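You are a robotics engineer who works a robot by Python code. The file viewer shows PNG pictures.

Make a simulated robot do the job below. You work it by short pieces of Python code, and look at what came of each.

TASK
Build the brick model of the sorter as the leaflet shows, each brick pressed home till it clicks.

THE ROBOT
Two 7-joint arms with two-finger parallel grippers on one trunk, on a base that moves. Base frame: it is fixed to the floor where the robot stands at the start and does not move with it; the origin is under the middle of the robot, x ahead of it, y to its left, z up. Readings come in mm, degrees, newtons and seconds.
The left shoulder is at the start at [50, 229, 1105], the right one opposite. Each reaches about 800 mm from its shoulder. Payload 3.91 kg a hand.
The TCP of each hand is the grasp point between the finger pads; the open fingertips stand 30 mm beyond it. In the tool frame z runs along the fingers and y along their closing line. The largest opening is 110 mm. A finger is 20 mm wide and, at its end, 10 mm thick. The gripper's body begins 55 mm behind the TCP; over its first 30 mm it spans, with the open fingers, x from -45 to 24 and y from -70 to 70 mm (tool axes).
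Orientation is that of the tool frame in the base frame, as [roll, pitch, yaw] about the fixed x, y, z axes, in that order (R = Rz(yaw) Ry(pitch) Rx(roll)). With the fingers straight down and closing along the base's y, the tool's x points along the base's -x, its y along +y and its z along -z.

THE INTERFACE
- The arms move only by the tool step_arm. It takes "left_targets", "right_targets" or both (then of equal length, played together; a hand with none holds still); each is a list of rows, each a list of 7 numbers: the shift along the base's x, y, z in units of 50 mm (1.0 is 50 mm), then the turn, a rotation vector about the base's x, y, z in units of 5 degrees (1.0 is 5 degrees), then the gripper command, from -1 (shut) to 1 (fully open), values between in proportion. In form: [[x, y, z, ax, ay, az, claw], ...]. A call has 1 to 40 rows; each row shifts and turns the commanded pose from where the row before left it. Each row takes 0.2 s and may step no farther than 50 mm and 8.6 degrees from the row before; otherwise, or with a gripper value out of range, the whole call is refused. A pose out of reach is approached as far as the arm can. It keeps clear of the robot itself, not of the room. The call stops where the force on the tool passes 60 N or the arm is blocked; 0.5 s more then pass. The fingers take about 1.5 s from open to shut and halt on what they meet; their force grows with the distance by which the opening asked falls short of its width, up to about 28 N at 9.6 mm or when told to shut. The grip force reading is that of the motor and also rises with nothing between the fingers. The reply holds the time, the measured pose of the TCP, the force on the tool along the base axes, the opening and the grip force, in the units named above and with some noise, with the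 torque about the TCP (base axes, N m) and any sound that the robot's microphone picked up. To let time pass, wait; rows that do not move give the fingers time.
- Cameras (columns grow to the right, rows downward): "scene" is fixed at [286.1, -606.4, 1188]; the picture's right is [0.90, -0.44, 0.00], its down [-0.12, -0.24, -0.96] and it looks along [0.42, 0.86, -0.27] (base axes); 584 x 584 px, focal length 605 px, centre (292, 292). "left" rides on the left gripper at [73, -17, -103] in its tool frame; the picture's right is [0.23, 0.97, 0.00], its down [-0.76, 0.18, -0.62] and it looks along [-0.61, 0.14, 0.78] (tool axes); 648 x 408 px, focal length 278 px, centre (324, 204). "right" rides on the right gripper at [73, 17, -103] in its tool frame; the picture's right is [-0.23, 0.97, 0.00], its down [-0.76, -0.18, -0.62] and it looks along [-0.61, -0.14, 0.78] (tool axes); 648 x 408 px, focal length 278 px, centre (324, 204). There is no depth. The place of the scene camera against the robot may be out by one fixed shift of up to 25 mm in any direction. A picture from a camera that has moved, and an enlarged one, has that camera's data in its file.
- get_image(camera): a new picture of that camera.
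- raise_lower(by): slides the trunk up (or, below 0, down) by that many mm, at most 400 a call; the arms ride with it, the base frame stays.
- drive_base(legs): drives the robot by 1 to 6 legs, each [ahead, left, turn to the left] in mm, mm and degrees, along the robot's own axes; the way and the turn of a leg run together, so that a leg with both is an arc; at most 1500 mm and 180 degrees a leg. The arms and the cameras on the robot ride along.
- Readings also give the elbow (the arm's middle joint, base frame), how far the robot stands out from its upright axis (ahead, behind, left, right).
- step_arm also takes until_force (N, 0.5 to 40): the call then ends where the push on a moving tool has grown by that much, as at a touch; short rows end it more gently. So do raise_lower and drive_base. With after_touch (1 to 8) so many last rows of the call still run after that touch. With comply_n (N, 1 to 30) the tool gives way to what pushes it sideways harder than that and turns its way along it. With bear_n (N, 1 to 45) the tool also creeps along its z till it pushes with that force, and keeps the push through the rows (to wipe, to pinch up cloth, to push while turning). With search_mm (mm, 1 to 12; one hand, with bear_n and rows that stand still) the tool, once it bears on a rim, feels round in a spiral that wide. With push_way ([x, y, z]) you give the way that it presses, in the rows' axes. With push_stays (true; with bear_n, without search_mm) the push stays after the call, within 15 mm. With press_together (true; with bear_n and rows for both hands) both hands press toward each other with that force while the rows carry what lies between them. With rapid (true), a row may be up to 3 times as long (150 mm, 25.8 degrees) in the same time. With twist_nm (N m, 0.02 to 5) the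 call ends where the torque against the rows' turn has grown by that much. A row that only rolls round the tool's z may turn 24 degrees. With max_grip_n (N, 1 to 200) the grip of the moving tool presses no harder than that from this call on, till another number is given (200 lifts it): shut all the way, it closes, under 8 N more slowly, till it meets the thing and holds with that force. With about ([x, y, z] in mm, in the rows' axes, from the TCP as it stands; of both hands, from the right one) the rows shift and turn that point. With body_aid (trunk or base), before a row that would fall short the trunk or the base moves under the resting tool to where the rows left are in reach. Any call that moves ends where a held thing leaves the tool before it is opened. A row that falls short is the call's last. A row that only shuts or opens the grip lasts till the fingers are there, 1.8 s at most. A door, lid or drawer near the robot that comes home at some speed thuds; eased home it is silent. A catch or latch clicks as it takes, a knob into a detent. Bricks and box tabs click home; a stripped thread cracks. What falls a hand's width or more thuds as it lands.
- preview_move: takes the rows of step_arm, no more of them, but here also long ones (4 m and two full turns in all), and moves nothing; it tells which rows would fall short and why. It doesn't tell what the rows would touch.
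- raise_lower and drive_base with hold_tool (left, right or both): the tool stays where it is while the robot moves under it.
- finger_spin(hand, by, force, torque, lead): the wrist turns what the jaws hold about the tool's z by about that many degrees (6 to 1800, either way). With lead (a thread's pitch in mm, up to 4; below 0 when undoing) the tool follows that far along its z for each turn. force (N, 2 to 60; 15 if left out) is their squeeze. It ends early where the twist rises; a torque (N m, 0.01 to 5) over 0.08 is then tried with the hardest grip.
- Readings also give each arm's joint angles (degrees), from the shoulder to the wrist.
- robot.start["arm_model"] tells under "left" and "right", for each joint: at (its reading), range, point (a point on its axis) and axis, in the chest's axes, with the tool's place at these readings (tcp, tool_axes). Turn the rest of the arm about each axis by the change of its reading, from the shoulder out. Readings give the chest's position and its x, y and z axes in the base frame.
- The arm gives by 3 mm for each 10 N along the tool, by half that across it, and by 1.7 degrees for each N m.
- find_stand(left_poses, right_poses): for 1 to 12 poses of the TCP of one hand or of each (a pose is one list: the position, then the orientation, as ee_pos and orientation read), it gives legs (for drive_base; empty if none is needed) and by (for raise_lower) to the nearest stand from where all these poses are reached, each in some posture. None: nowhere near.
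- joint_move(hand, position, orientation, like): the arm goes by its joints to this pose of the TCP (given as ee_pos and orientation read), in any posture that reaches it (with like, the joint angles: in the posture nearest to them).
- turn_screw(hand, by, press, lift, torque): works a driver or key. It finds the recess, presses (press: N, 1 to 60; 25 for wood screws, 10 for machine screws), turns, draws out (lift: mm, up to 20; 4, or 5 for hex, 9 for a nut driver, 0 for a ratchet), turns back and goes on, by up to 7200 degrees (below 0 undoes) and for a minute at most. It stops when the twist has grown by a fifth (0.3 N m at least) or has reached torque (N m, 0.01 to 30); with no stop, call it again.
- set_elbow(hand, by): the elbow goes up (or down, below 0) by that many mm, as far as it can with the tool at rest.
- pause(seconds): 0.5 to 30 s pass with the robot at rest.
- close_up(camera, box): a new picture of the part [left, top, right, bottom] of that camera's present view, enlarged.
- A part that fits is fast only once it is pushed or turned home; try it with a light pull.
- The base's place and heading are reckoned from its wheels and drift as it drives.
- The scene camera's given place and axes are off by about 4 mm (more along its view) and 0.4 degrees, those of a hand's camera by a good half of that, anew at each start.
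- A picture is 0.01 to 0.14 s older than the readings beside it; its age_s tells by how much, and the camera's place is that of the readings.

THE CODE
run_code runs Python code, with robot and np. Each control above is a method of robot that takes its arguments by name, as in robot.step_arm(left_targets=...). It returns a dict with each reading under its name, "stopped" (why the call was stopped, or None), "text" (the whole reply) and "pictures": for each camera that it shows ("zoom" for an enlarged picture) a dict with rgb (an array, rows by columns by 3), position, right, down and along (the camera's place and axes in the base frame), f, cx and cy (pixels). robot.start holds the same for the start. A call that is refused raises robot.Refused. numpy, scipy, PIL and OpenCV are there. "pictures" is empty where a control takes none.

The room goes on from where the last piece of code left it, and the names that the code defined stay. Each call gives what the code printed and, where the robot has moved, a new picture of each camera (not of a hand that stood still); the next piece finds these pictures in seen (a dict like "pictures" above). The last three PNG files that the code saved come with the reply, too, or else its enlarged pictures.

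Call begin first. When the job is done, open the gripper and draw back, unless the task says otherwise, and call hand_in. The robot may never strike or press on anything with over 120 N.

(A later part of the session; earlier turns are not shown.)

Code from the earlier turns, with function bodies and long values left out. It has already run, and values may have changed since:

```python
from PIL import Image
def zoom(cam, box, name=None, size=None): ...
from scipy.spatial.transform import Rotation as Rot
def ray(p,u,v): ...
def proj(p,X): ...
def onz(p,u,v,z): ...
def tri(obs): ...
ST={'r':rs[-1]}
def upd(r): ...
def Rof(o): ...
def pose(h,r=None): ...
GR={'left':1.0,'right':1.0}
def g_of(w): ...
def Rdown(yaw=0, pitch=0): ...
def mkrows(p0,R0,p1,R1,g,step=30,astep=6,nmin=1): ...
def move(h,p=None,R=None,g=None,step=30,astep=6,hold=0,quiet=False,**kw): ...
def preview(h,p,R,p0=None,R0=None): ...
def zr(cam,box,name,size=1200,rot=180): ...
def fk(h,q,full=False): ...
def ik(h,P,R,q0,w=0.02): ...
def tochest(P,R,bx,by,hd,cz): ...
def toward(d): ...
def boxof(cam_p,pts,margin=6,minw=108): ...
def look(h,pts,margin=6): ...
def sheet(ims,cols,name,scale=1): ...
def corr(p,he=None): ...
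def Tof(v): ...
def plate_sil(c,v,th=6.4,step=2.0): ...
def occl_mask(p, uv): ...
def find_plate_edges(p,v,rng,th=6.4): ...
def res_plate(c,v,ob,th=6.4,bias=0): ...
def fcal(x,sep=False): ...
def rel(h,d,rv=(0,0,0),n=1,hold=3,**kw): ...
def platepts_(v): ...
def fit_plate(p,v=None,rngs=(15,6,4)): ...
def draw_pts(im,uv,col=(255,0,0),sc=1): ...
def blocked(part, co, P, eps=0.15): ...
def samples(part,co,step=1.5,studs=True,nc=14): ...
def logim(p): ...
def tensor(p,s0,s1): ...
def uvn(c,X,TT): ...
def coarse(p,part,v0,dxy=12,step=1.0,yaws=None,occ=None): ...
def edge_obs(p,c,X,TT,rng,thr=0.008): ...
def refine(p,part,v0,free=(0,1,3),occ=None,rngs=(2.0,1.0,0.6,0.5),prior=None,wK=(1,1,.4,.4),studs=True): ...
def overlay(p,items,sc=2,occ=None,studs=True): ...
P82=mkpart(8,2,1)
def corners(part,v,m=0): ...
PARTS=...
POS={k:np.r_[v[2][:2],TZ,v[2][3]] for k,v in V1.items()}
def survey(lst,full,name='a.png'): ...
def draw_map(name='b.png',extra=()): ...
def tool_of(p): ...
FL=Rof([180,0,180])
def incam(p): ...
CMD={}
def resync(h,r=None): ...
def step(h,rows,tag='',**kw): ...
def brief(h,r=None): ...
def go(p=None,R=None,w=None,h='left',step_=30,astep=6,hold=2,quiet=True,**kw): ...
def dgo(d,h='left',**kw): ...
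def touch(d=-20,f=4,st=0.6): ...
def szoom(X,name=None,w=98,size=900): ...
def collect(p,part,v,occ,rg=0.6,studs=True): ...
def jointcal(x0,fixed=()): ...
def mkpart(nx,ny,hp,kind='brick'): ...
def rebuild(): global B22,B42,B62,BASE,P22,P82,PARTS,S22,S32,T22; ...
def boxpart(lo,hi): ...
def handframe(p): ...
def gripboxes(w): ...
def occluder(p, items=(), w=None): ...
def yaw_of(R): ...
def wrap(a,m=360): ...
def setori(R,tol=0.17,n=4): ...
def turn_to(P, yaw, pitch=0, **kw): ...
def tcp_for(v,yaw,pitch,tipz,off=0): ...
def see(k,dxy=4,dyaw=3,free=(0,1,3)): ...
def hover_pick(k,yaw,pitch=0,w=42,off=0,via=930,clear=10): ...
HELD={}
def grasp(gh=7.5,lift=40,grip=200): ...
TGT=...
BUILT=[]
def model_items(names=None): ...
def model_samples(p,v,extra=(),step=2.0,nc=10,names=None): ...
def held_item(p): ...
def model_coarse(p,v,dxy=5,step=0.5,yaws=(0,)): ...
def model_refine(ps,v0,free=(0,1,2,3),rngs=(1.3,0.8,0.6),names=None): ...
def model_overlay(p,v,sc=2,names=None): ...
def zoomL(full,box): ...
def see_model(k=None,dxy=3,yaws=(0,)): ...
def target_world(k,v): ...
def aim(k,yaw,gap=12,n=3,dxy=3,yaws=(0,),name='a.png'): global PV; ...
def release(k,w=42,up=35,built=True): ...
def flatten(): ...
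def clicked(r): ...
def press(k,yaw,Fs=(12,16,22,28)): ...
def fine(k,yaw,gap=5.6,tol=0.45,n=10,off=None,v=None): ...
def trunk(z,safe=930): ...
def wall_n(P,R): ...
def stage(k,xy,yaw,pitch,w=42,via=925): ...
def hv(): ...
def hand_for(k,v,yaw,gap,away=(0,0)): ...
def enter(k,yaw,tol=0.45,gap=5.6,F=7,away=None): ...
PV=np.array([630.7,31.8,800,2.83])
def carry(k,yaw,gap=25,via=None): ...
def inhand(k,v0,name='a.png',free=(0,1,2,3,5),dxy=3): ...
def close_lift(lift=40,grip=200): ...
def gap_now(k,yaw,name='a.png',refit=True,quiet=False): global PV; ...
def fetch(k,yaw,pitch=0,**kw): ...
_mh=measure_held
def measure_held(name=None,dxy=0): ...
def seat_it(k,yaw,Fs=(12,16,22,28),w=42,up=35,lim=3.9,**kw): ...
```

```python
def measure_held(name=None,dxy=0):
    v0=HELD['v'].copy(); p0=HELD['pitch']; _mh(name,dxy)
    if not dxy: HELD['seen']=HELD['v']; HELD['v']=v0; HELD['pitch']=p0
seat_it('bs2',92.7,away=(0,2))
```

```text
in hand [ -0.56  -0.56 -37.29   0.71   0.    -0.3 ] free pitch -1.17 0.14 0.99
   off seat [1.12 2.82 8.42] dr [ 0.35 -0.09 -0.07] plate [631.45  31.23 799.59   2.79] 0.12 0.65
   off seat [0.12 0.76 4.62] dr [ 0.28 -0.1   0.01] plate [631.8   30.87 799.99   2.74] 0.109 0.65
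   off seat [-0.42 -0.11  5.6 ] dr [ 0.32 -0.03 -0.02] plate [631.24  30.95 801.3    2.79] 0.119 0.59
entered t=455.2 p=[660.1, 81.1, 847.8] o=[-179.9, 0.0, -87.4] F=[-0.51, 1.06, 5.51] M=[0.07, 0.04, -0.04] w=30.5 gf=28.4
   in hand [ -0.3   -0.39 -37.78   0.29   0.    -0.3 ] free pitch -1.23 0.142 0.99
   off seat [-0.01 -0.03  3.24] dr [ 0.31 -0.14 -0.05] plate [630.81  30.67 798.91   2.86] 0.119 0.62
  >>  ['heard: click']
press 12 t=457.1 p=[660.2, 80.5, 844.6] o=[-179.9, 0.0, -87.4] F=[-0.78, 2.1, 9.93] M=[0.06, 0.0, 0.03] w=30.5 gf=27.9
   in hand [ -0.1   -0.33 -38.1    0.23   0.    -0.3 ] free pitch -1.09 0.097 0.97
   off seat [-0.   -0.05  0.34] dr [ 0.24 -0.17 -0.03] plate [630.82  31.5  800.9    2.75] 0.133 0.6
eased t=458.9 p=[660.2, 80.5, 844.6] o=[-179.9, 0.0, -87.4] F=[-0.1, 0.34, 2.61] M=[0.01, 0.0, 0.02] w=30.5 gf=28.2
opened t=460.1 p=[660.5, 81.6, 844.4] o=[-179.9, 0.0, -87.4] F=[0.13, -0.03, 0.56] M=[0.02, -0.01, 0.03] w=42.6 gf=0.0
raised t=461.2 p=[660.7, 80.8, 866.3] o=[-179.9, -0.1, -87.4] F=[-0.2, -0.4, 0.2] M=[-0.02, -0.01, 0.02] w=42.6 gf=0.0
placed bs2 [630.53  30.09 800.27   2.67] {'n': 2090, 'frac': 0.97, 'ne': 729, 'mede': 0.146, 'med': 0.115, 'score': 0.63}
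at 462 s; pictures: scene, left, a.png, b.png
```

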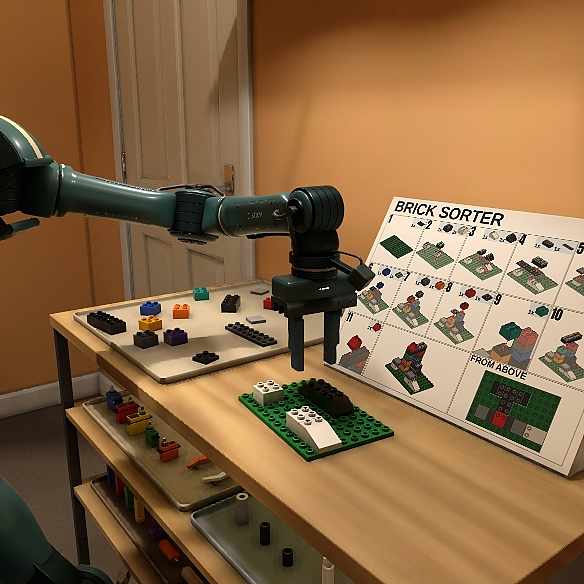

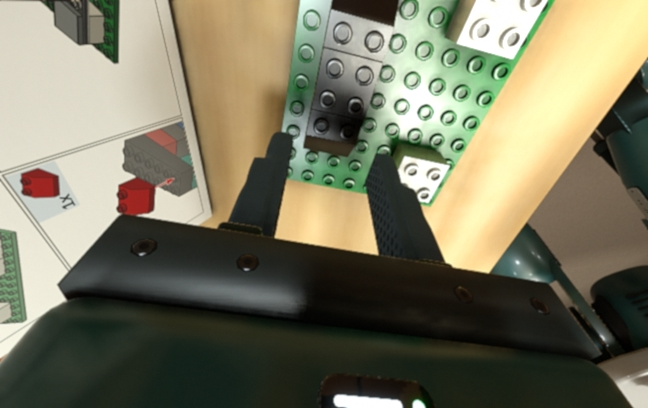

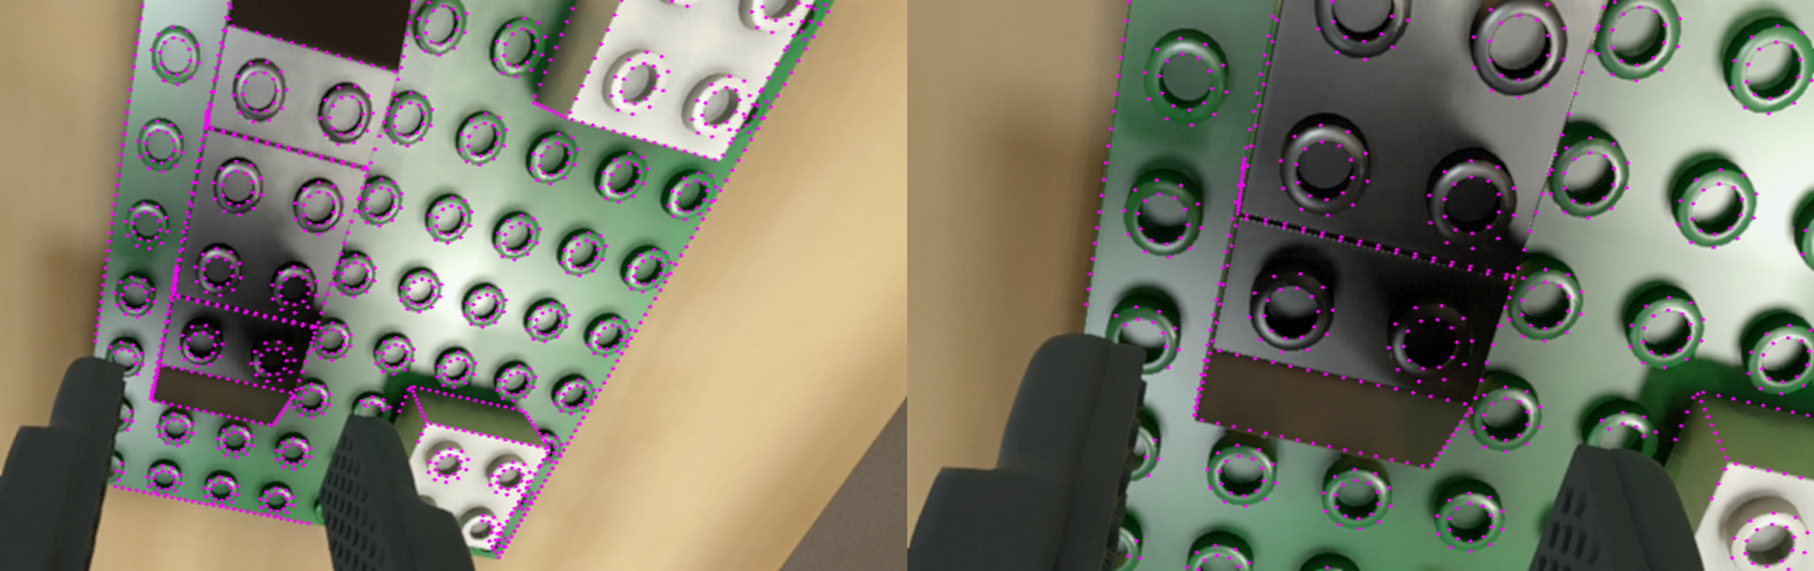

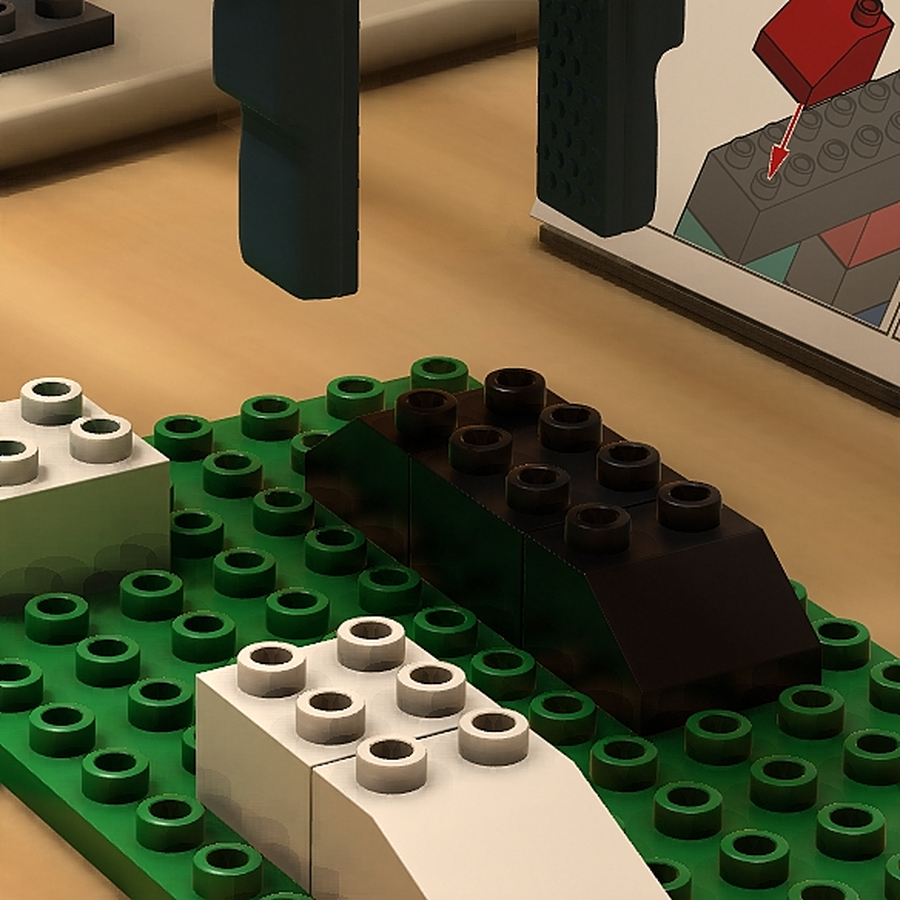

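```python
def grasp_thin(lift=40,up=0.0):
    s=ST['pick']; k=s['k']; pitch=s['pitch']; low=10*np.sin(np.radians(pitch))
    tgt=CMD['left'][0]+s['d']*[0.6,0.6,0]; tgt[2]=tcp_for(POS[k],s['yaw'],pitch,low+3,s['off'])[2]
    r=go(tgt,Rdown(s['yaw'],pitch),step_=3,hold=2,until_force=5)
    if r['stopped']: raise RuntimeError('touch on the way down')
    r=dgo([0,0,-7],step_=0.4,hold=0,until_force=3); print('floor at tip z',round(r['left_ee_pos'][2]-30*np.cos(np.radians(pitch))-low,1))
    if not r['stopped']: raise RuntimeError('no floor')
    if up: dgo([0,0,up])
    return close_lift(lift)
fetch('p28',100.4)
grasp_thin()
szoom(CMD['left'][0]+[5,15,-30],'b.png',110)
```

```text
p28 seen [682.81 361.   804.   100.64] {'n': 744, 'frac': 0.98, 'med': 0.2, 'score': 0.71} d [ 1.29  0.23 -0.63] dyaw 0.21
p28 seen [683.59 360.77 804.   100.72] {'n': 729, 'frac': 0.98, 'med': 0.167, 'score': 0.71} d [0.44 0.43 0.67] dyaw -0.17
t=469.2 p=[681.5, 360.2, 854.4] o=[179.8, 0.0, -78.9] F=[0.4, -0.27, 0.05] M=[0.0, -0.03, 0.01] w=42.6 gf=0.2 [54.8, 83.7, -63.4, 105.8, -95.6, 83.0, -21.7]
  >>  ["stopped in row 12 (left hand): the force on the tool changed by as much as was asked; the commanded pose now lies on the row's line, as far along as the tool got"]
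t=474.1 p=[683.1, 360.3, 834.2] o=[-180.0, -0.3, -79.5] F=[-0.2, 0.1, 0.7] M=[0.0, 0.0, 0.03] w=42.6 gf=0.1 STOP:stopped in row 12 (left hand): the force on the tool changed by as much as was asked; the commanded pose now lies on the row's line, as far along as the tool got
floor at tip z 804.2
closed t=475.2 p=[682.9, 360.4, 834.3] o=[-180.0, -0.2, -79.5] F=[-0.23, 0.22, 0.31] M=[0.0, -0.01, 0.0] w=30.9 gf=28.0
lifted t=477.2 p=[683.4, 360.4, 875.5] o=[-180.0, -0.3, -79.5] F=[-0.06, 0.38, 0.41] M=[0.03, -0.01, 0.02] w=30.9 gf=28.1 expected [  0.34   0.   -30.3    0.     0.    -0.2 ]
   in hand [  0.65  -0.24 -30.42  -0.01   0.    -0.2 ] free pitch -0.71 0.148 0.99
at 477 s; pictures: scene, left, a.png, b.png
```

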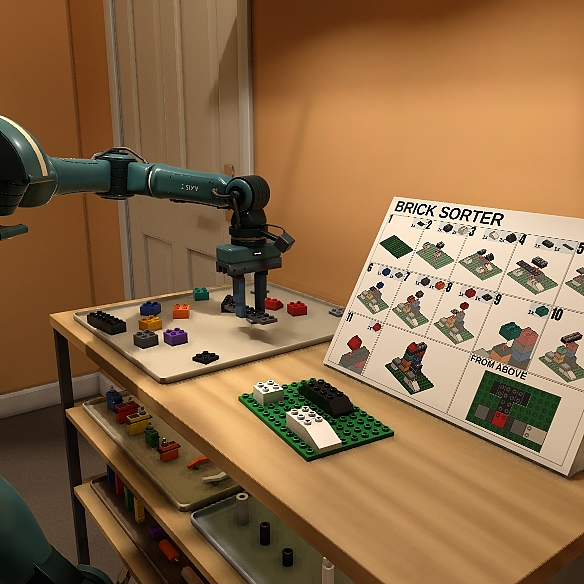

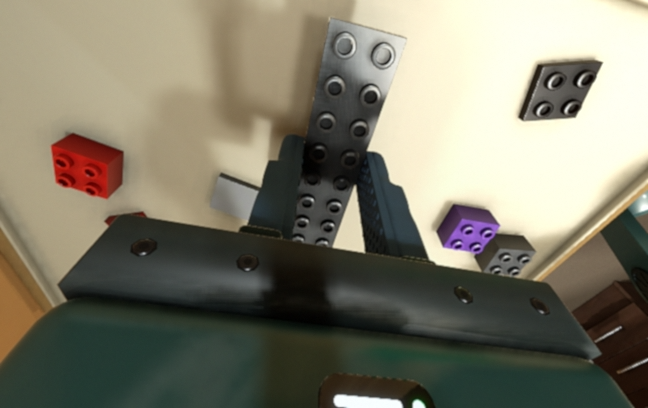

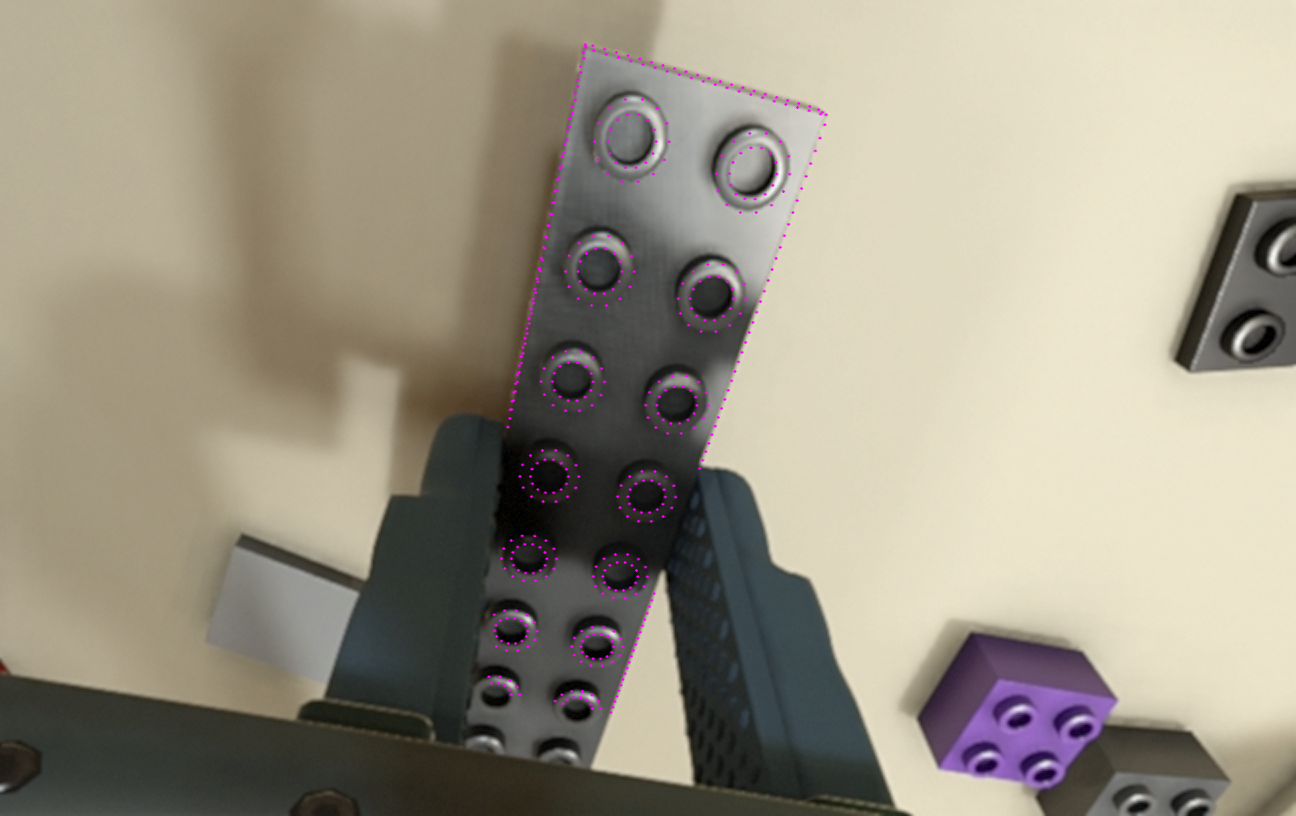

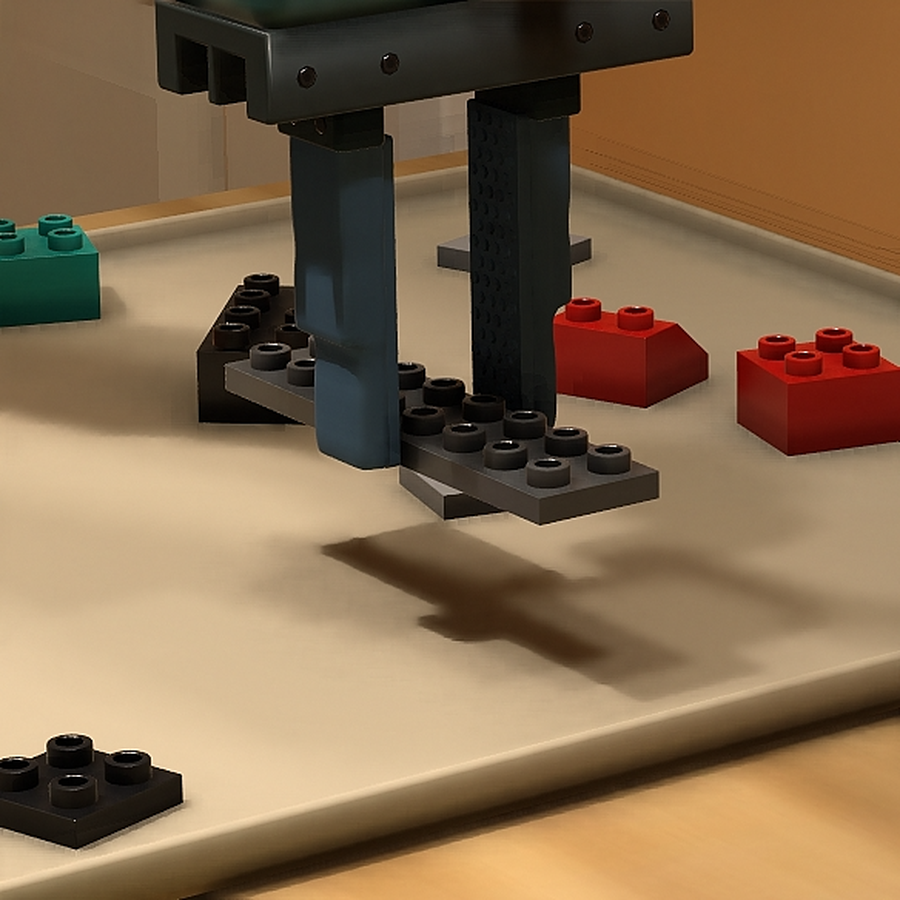

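```python
p=ST['inh']; occ=occluder(p)
for free in ((0,1,2,3),(0,1,2,3,5),(0,1,2,3,4,5)):
    for st in (True,False):
        v,info=refine(p,P82,HELD['v'],free,occ,rngs=(1.2,0.8,0.6,0.4),studs=st); print(free,st,v.round(2),info)
v,info=refine(p,P82,HELD['v'],(0,1,2,3,5),occ,rngs=(1.2,0.8,0.6,0.4))
full=p['full']; z=zoomL(full,[300,5,430,87]); q=incam(z)
Image.fromarray(overlay(q,[(P82,v),(P82,HELD['v'],(0,255,255))],2,occluder(q))).save('a.png')
```

```text
(0, 1, 2, 3) True [  0.65  -0.24 -30.42  -0.01   0.    -0.2 ] {'n': 523, 'frac': 0.99, 'med': 0.146}
(0, 1, 2, 3) False [  0.73  -0.11 -31.06   0.04   0.    -0.2 ] {'n': 170, 'frac': 1.0, 'med': 0.1}
(0, 1, 2, 3, 5) True [  0.76  -0.25 -30.46  -0.08   0.    -0.72] {'n': 523, 'frac': 0.99, 'med': 0.131}
(0, 1, 2, 3, 5) False [  0.55   0.1  -31.81   0.3    0.     0.96] {'n': 170, 'frac': 1.0, 'med': 0.067}
(0, 1, 2, 3, 4, 5) True [  0.76  -0.19 -30.5   -0.08   0.53  -0.72] {'n': 522, 'frac': 0.99, 'med': 0.132}
(0, 1, 2, 3, 4, 5) False [  0.54   0.16 -31.83   0.28   1.52   0.97] {'n': 169, 'frac': 1.0, 'med': 0.065}
at 477 s; pictures: a.png
```

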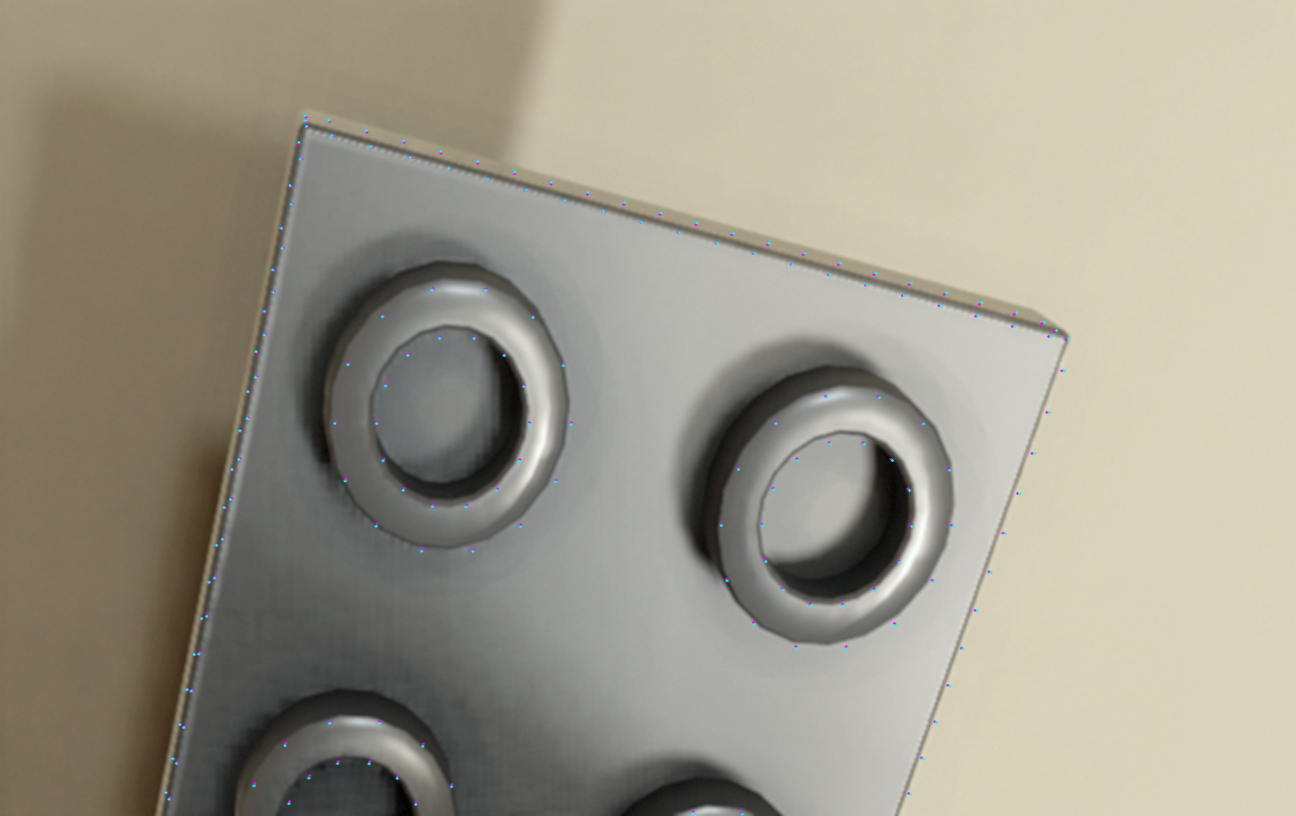

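```python
carry('p28',92.7,gap=25)
d,dr=aim('p28',92.7,gap=11,n=3,dxy=6,yaws=(-1,-.5,0,.5,1),name='a.png')
print('ori err',setori(ST['aimR'],0.17,6), brief('left'))
szoom(target_world('p28',PV)[1]+[10,20,12],'b.png',130)
```

```text
carried t=481.8 p=[599.4, 45.9, 880.8] o=[-179.8, -0.6, -87.3] F=[0.22, -0.44, -0.36] M=[0.03, 0.0, -0.01] w=30.9 gf=28.6 [72.1, 31.3, -70.9, 90.9, -105.6, 99.0, 4.1]
plate [631.09  32.11 800.41   2.77] {'n': 1651, 'frac': 0.92, 'ne': 705, 'mede': 0.128, 'med': 0.142, 'score': 0.58} d [ -0.81   0.15 -13.27] dr [0.39 0.22 0.07]
plate [630.38  31.76 799.67   2.79] {'n': 1720, 'frac': 0.93, 'ne': 758, 'mede': 0.152, 'med': 0.143, 'score': 0.59} d [ 0.3  -0.1  -0.55] dr [-0.3   0.09  0.2 ]
plate [631.13  31.68 800.83   2.75] {'n': 1678, 'frac': 0.93, 'ne': 739, 'mede': 0.159, 'med': 0.15, 'score': 0.59} d [ 0.2  -0.34  0.47] dr [ 0.11 -0.2   0.16]
ori err 0.5414873282913014 t=487.8 p=[598.9, 45.0, 868.3] o=[-179.5, 0.0, -87.3] F=[0.32, 0.07, -0.19] M=[-0.01, 0.0, 0.0] w=30.9 gf=28.1
at 488 s; pictures: scene, left, a.png, b.png
```

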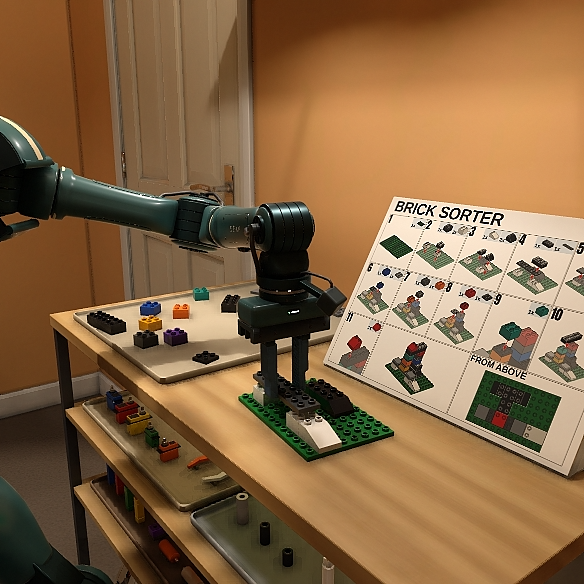

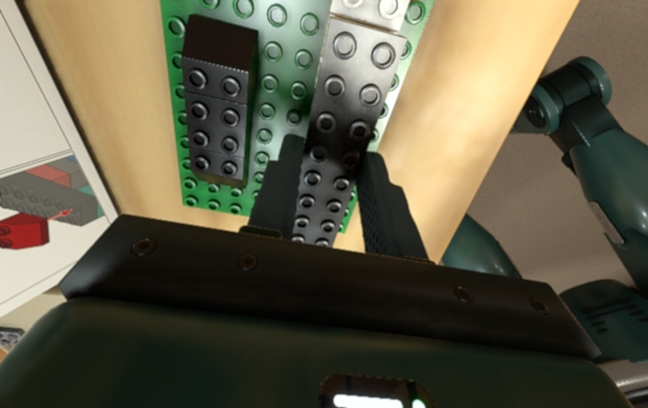

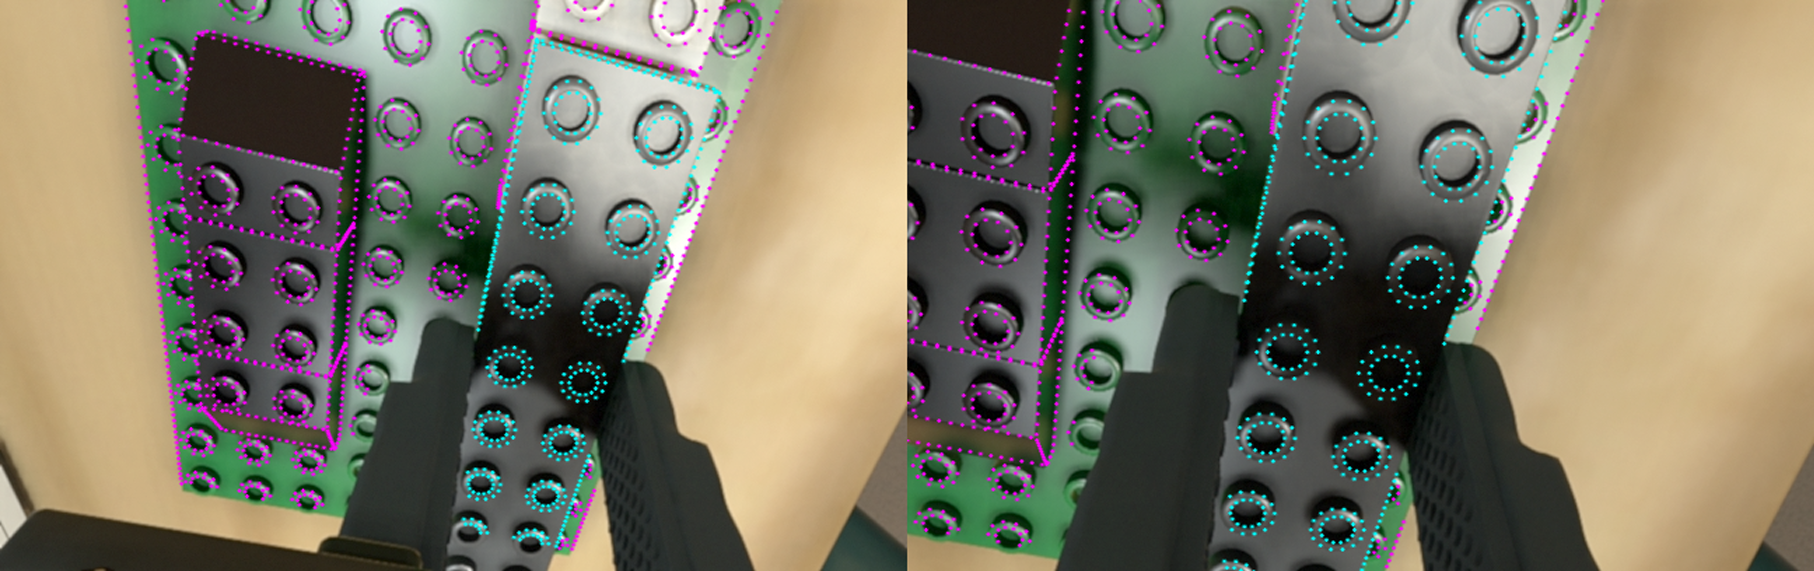

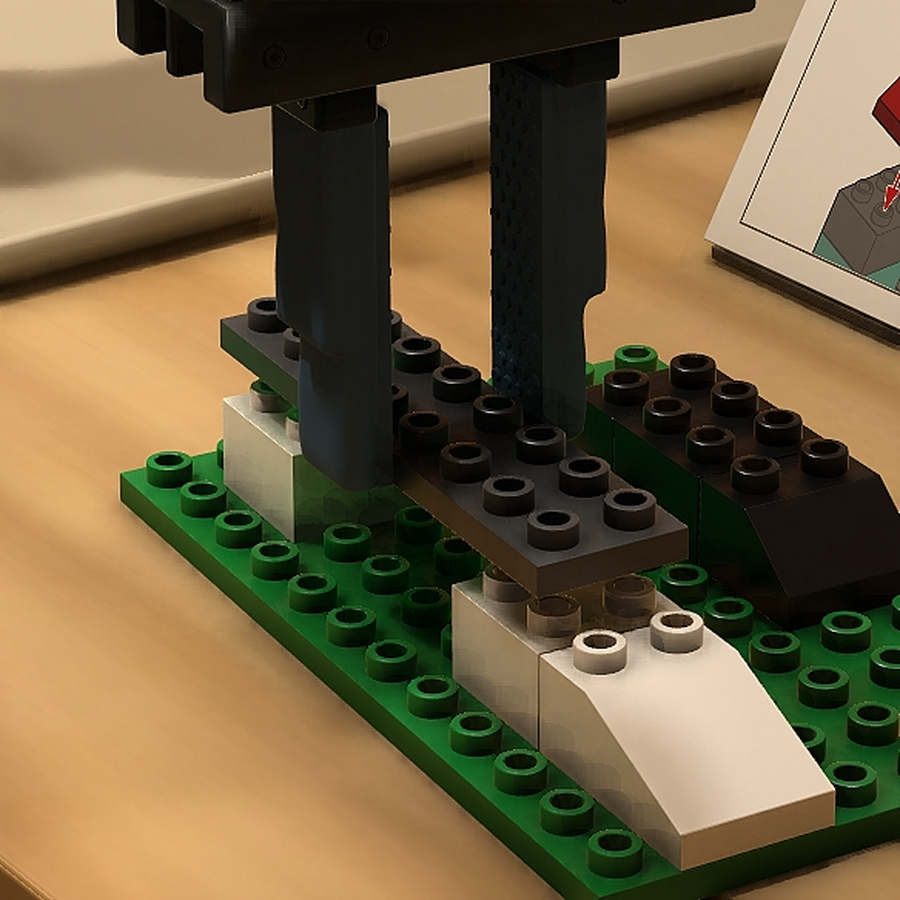

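```python
def setori(R,tol=(0.35,0.2,0.15),n=14):
    # tolerances about the hand's x (roll), y (pitch), z (yaw)
    for i in range(n):
        Rn=pose('left')[1]; e=np.degrees((R*Rn.inv()).as_rotvec()); eh=(Rn*FL.inv()).inv().apply(e)
        if (abs(eh)<np.array(tol)*(1+0.04*i)).all(): break
        g=0.6 if np.linalg.norm(e)>0.4 else 1.0
        step('left',[[0,0,0]+list(e*g/5)+[GR['left']]]+[[0]*6+[GR['left']]]*2)
    print('ori',i,eh.round(2)); return eh
setori(ST['aimR'])
off=enter('p28',92.7,tol=0.4,gap=5.9,F=8)
szoom(target_world('p28',PV)[1]+[10,20,12],'b.png',130)
```

```text
ori 1 [ 0.2  -0.2   0.06]
   in hand [  0.3   -0.42 -29.77   0.15   0.    -0.2 ] free pitch -0.2 0.122 0.99
   off seat [-1.68  0.52  5.54] dr [-0.21 -0.21 -0.13] plate [631.63  30.97 799.48   2.73] 0.16 0.6
   off seat [-0.23  0.04  6.4 ] dr [-0.28 -0.17 -0.14] plate [631.95  32.22 801.34   2.76] 0.163 0.54
entered t=492.4 p=[598.5, 45.0, 857.7] o=[-179.7, -0.4, -87.4] F=[-0.34, 1.32, 6.34] M=[0.11, 0.01, 0.0] w=30.9 gf=27.8
   in hand [  0.57  -0.26 -30.26   0.12   0.    -0.2 ] free pitch -1.22 0.158 0.97
   off seat [-0.23  0.18  2.81] dr [-0.25 -0.36 -0.2 ] plate [631.01  30.81 799.3    2.93] 0.139 0.55
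at 492 s; pictures: scene, left, a.png, b.png
```

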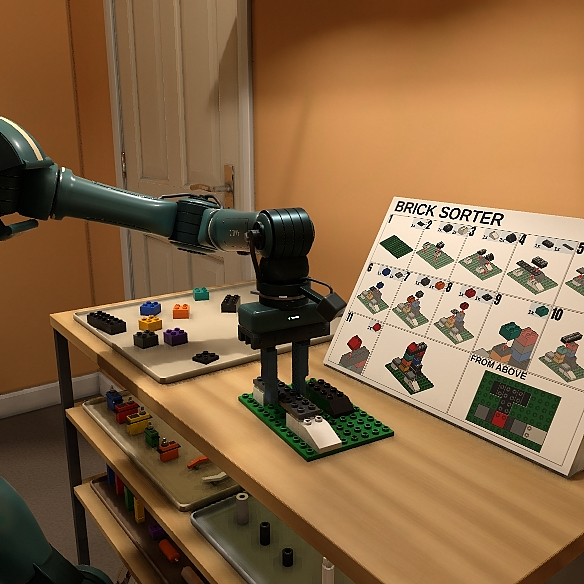

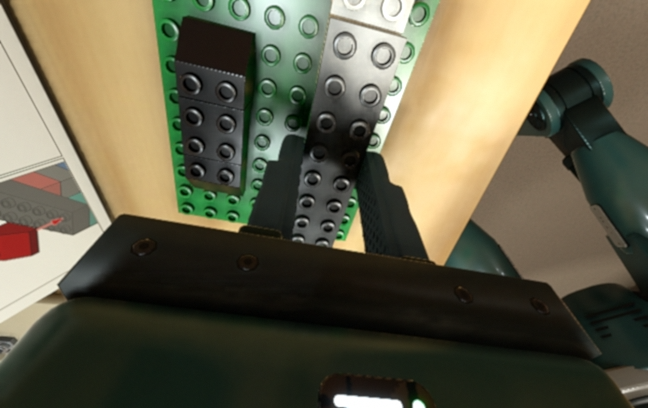

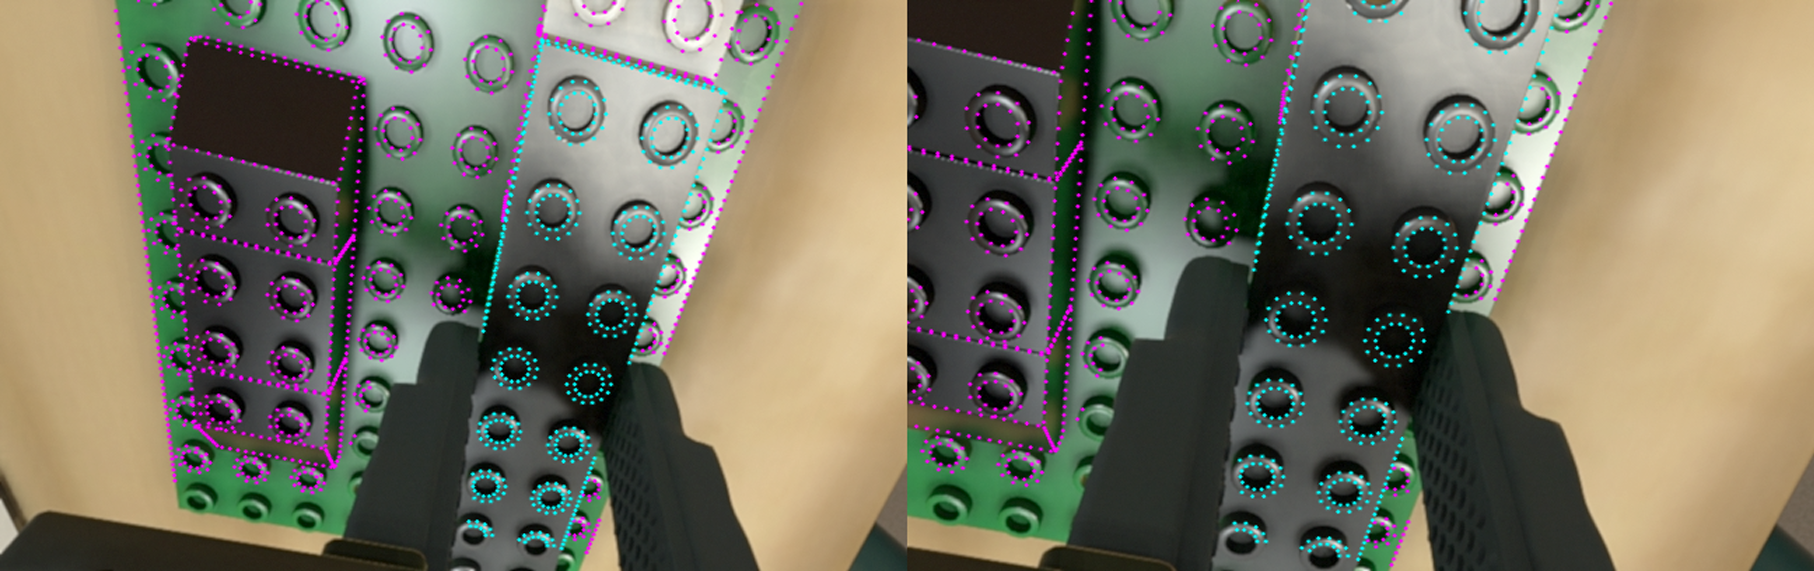

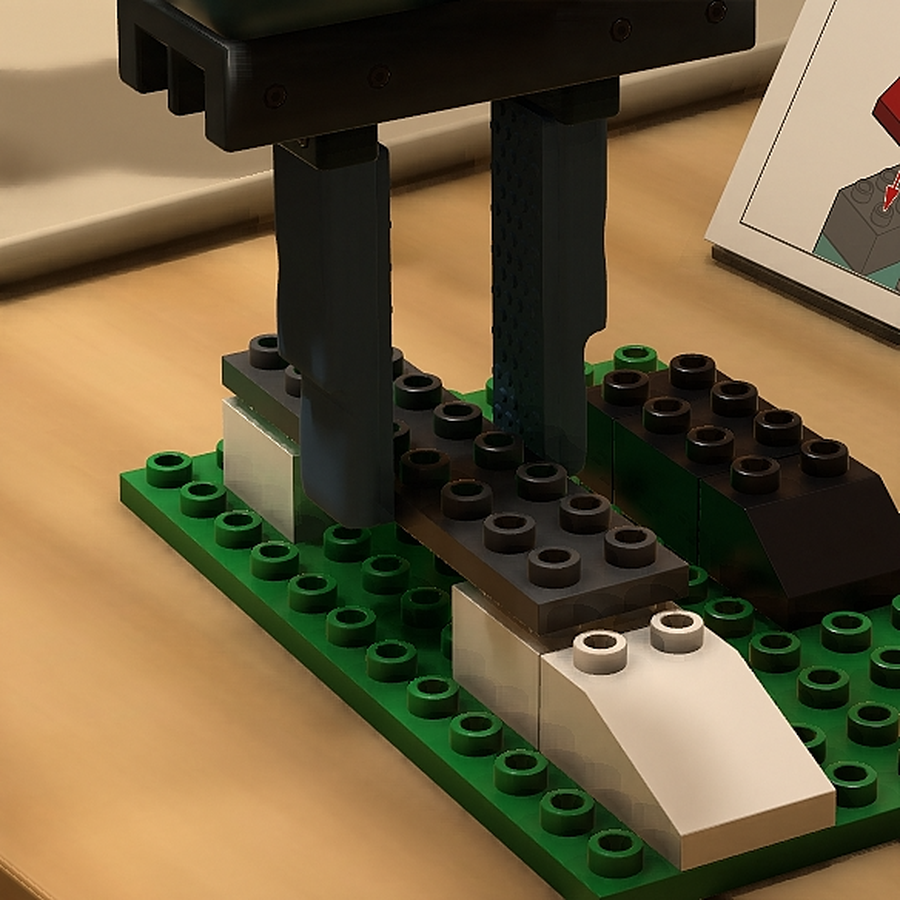

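```python
ims=[]
for F in (15,22,28):
    ok=press('p28',92.7,(F,))
    ims.append(szoom(target_world('p28',PV)[1]+[10,20,12],None,110)['rgb'])
    if ok: break
sheet(ims,len(ims),'b.png',1.1)
```

```text
press 15 t=494.2 p=[598.4, 45.0, 857.4] o=[-179.5, -0.4, -87.2] F=[-0.66, 2.05, 13.82] M=[0.24, 0.03, 0.01] w=30.9 gf=28.0
   in hand [  0.57  -0.27 -30.27   0.11   0.    -0.2 ] free pitch -1.2 0.159 0.97
   off seat [-0.2   0.17  2.49] dr [-0.29 -0.43 -0.2 ] plate [630.95  30.84 799.26   2.93] 0.144 0.56
  >>  ['heard: click']
press 22 t=496.0 p=[598.6, 45.6, 855.5] o=[-179.8, -0.4, -87.3] F=[-1.32, 3.42, 19.36] M=[0.1, 0.05, 0.07] w=30.9 gf=28.0
   in hand [  0.57  -0.26 -30.29   0.08   0.    -0.2 ] free pitch -1.48 0.179 0.96
   off seat [-0.2   0.13 -0.44] dr [-0.15 -0.19 -0.19] plate [631.65  30.56 800.84   2.76] 0.152 0.56
at 496 s; pictures: scene, left, a.png, b.png
```

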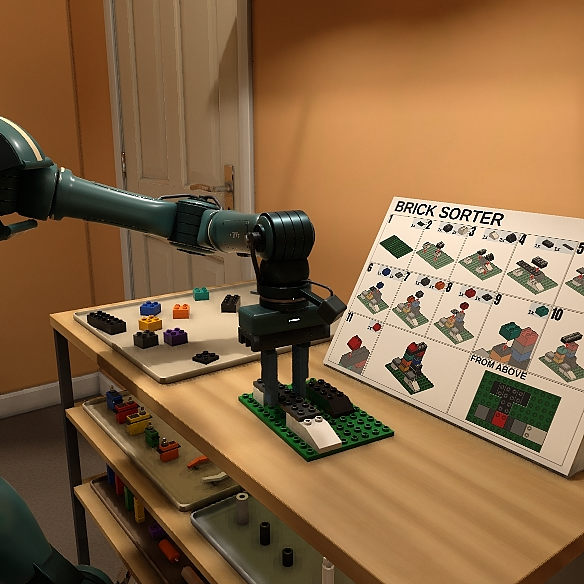

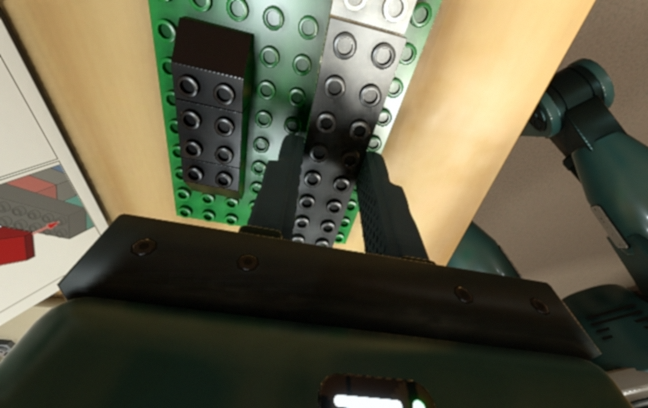

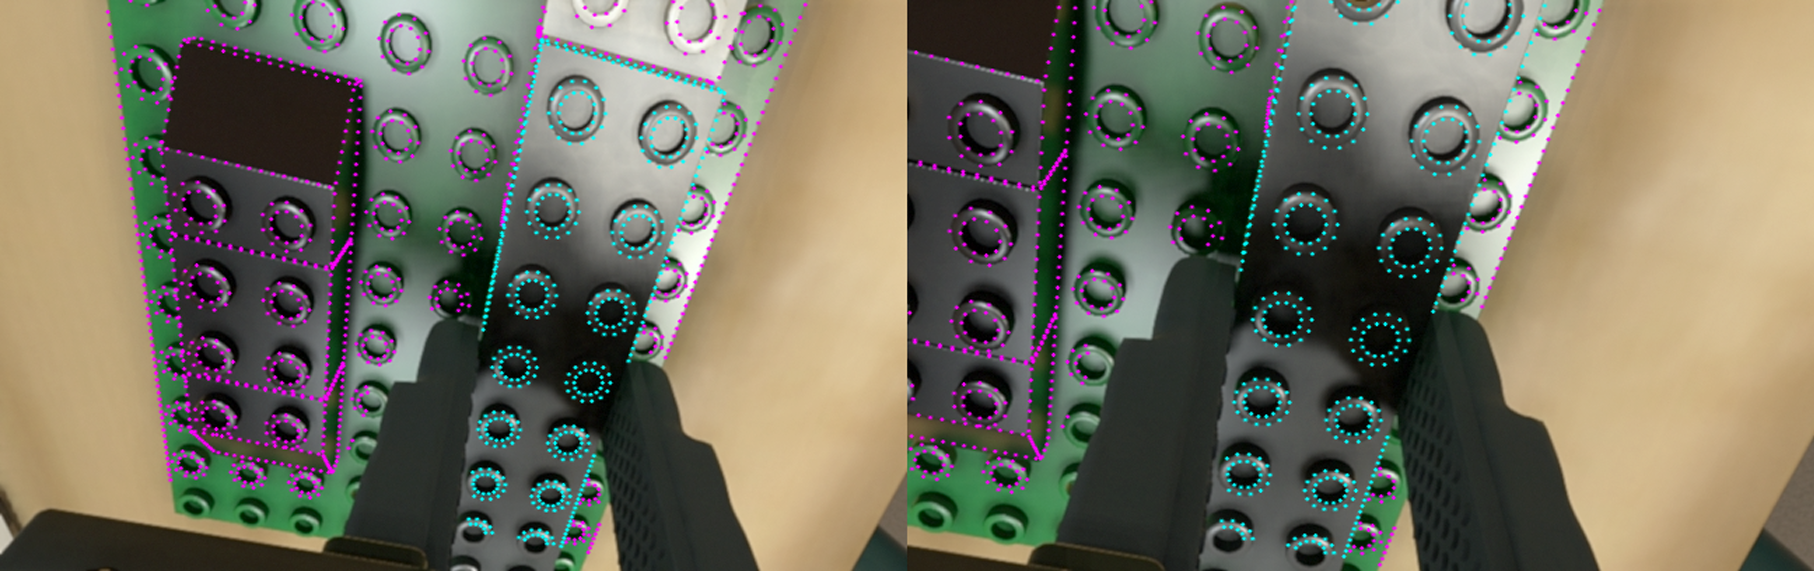

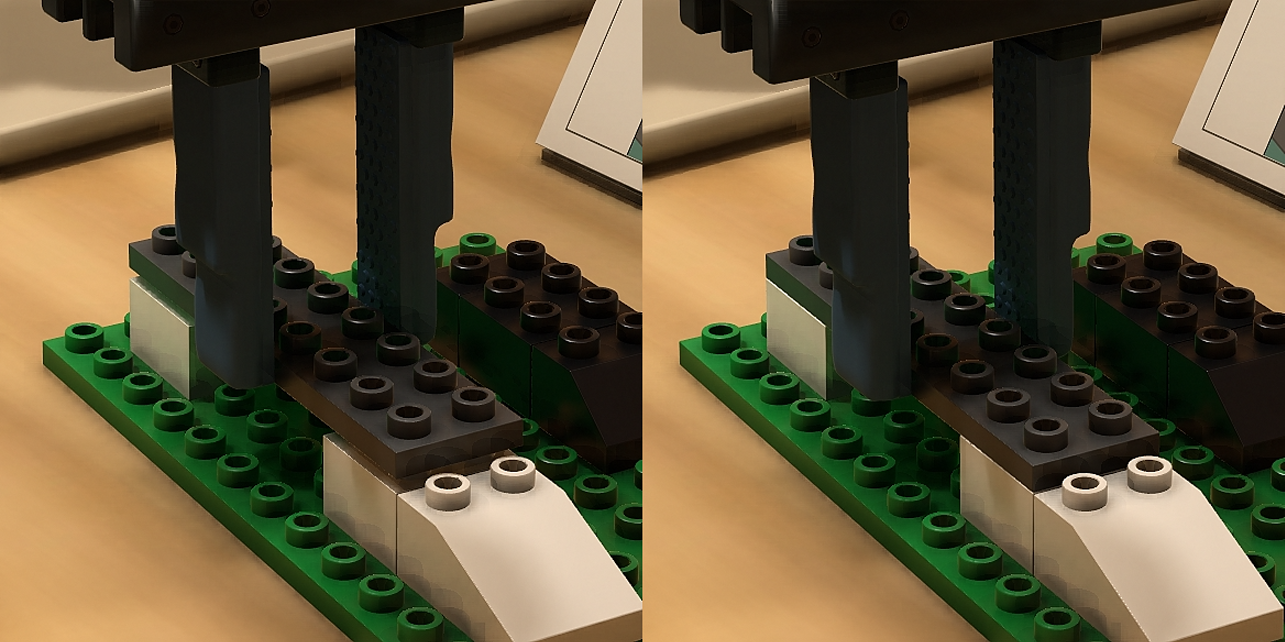

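```python
r=step('left',[[0]*6+[-1]]*8,bear_n=29); print(brief('left'))
release('p28'); szoom(target_world('p28',PV)[1]+[10,20,12],'c.png',110)
fetch('b24',59.5)
grasp(7.5)
carry('b24',92.7,gap=25)
d,dr=aim('b24',92.7,gap=11,n=3,dxy=6,yaws=(-1,-.5,0,.5,1),name='b.png')
```

```text
t=497.9 p=[598.5, 45.6, 855.4] o=[-179.7, -0.5, -87.3] F=[-1.63, 5.45, 27.94] M=[0.16, 0.09, 0.05] w=30.9 gf=27.7
eased t=499.7 p=[598.7, 45.5, 855.4] o=[-179.8, -0.4, -87.3] F=[-0.74, 1.06, 4.95] M=[-0.16, -0.13, -0.02] w=30.9 gf=28.0
opened t=500.9 p=[598.7, 45.5, 855.6] o=[-179.8, -0.4, -87.3] F=[0.04, 0.27, 0.31] M=[0.01, 0.01, -0.01] w=41.9 gf=0.0
raised t=502.1 p=[597.4, 45.3, 875.6] o=[-179.8, -0.4, -87.3] F=[0.5, 0.3, -0.6] M=[-0.01, 0.01, 0.0] w=41.9 gf=0.2
b24 seen [717.28 543.86 804.    59.61] {'n': 442, 'frac': 0.99, 'med': 0.155, 'score': 0.68} d [-1.47 -1.34  1.27] dyaw 0.13
b24 seen [716.21 545.42 804.    59.62] {'n': 444, 'frac': 1.0, 'med': 0.133, 'score': 0.73} d [-0.54  0.24  0.9 ] dyaw -0.09
t=511.5 p=[717.0, 545.1, 866.3] o=[179.8, -0.3, -120.3] F=[0.1, 0.3, -0.08] M=[-0.02, 0.0, -0.02] w=41.9 gf=0.1 [60.5, 100.4, -75.2, 89.0, -84.1, 76.1, -96.0]
closed t=515.2 p=[717.0, 545.3, 841.6] o=[-179.9, -0.2, -120.3] F=[0.14, 0.07, -0.13] M=[0.01, 0.02, 0.0] w=30.4 gf=28.2
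lifted t=517.2 p=[716.4, 545.9, 879.5] o=[-179.9, -0.2, -120.3] F=[-0.44, 0.16, 0.15] M=[0.02, -0.01, 0.06] w=30.4 gf=28.1 expected [ -0.16   0.   -37.6    0.     0.    -0.2 ]
   in hand [  0.13  -0.34 -37.49  -0.06   0.    -0.2 ] free pitch -0.44 0.106 0.99
carried t=523.1 p=[663.5, 47.3, 887.4] o=[179.6, -0.3, -87.3] F=[0.18, -0.25, -0.32] M=[0.03, 0.02, -0.03] w=30.4 gf=28.0 [75.0, 30.5, -70.7, 77.3, -104.9, 98.0, -7.9]
plate [630.69  29.95 799.51   2.9 ] {'n': 1773, 'frac': 0.93, 'ne': 771, 'mede': 0.115, 'med': 0.117, 'score': 0.63} d [ -0.17   1.59 -12.77] dr [ 0.12 -0.39  0.26]
plate [631.3   31.27 800.91   2.85] {'n': 1738, 'frac': 0.94, 'ne': 724, 'mede': 0.103, 'med': 0.112, 'score': 0.62} d [-0.57 -0.39 -1.35] dr [-0.21  0.09 -0.39]
plate [630.26  31.37 801.32   2.87] {'n': 1804, 'frac': 0.95, 'ne': 793, 'mede': 0.108, 'med': 0.117, 'score': 0.6} d [ 0.15 -0.45  0.36] dr [-0.1   0.09  0.13]
at 525 s; pictures: scene, left, c.png, a.png, b.png
```

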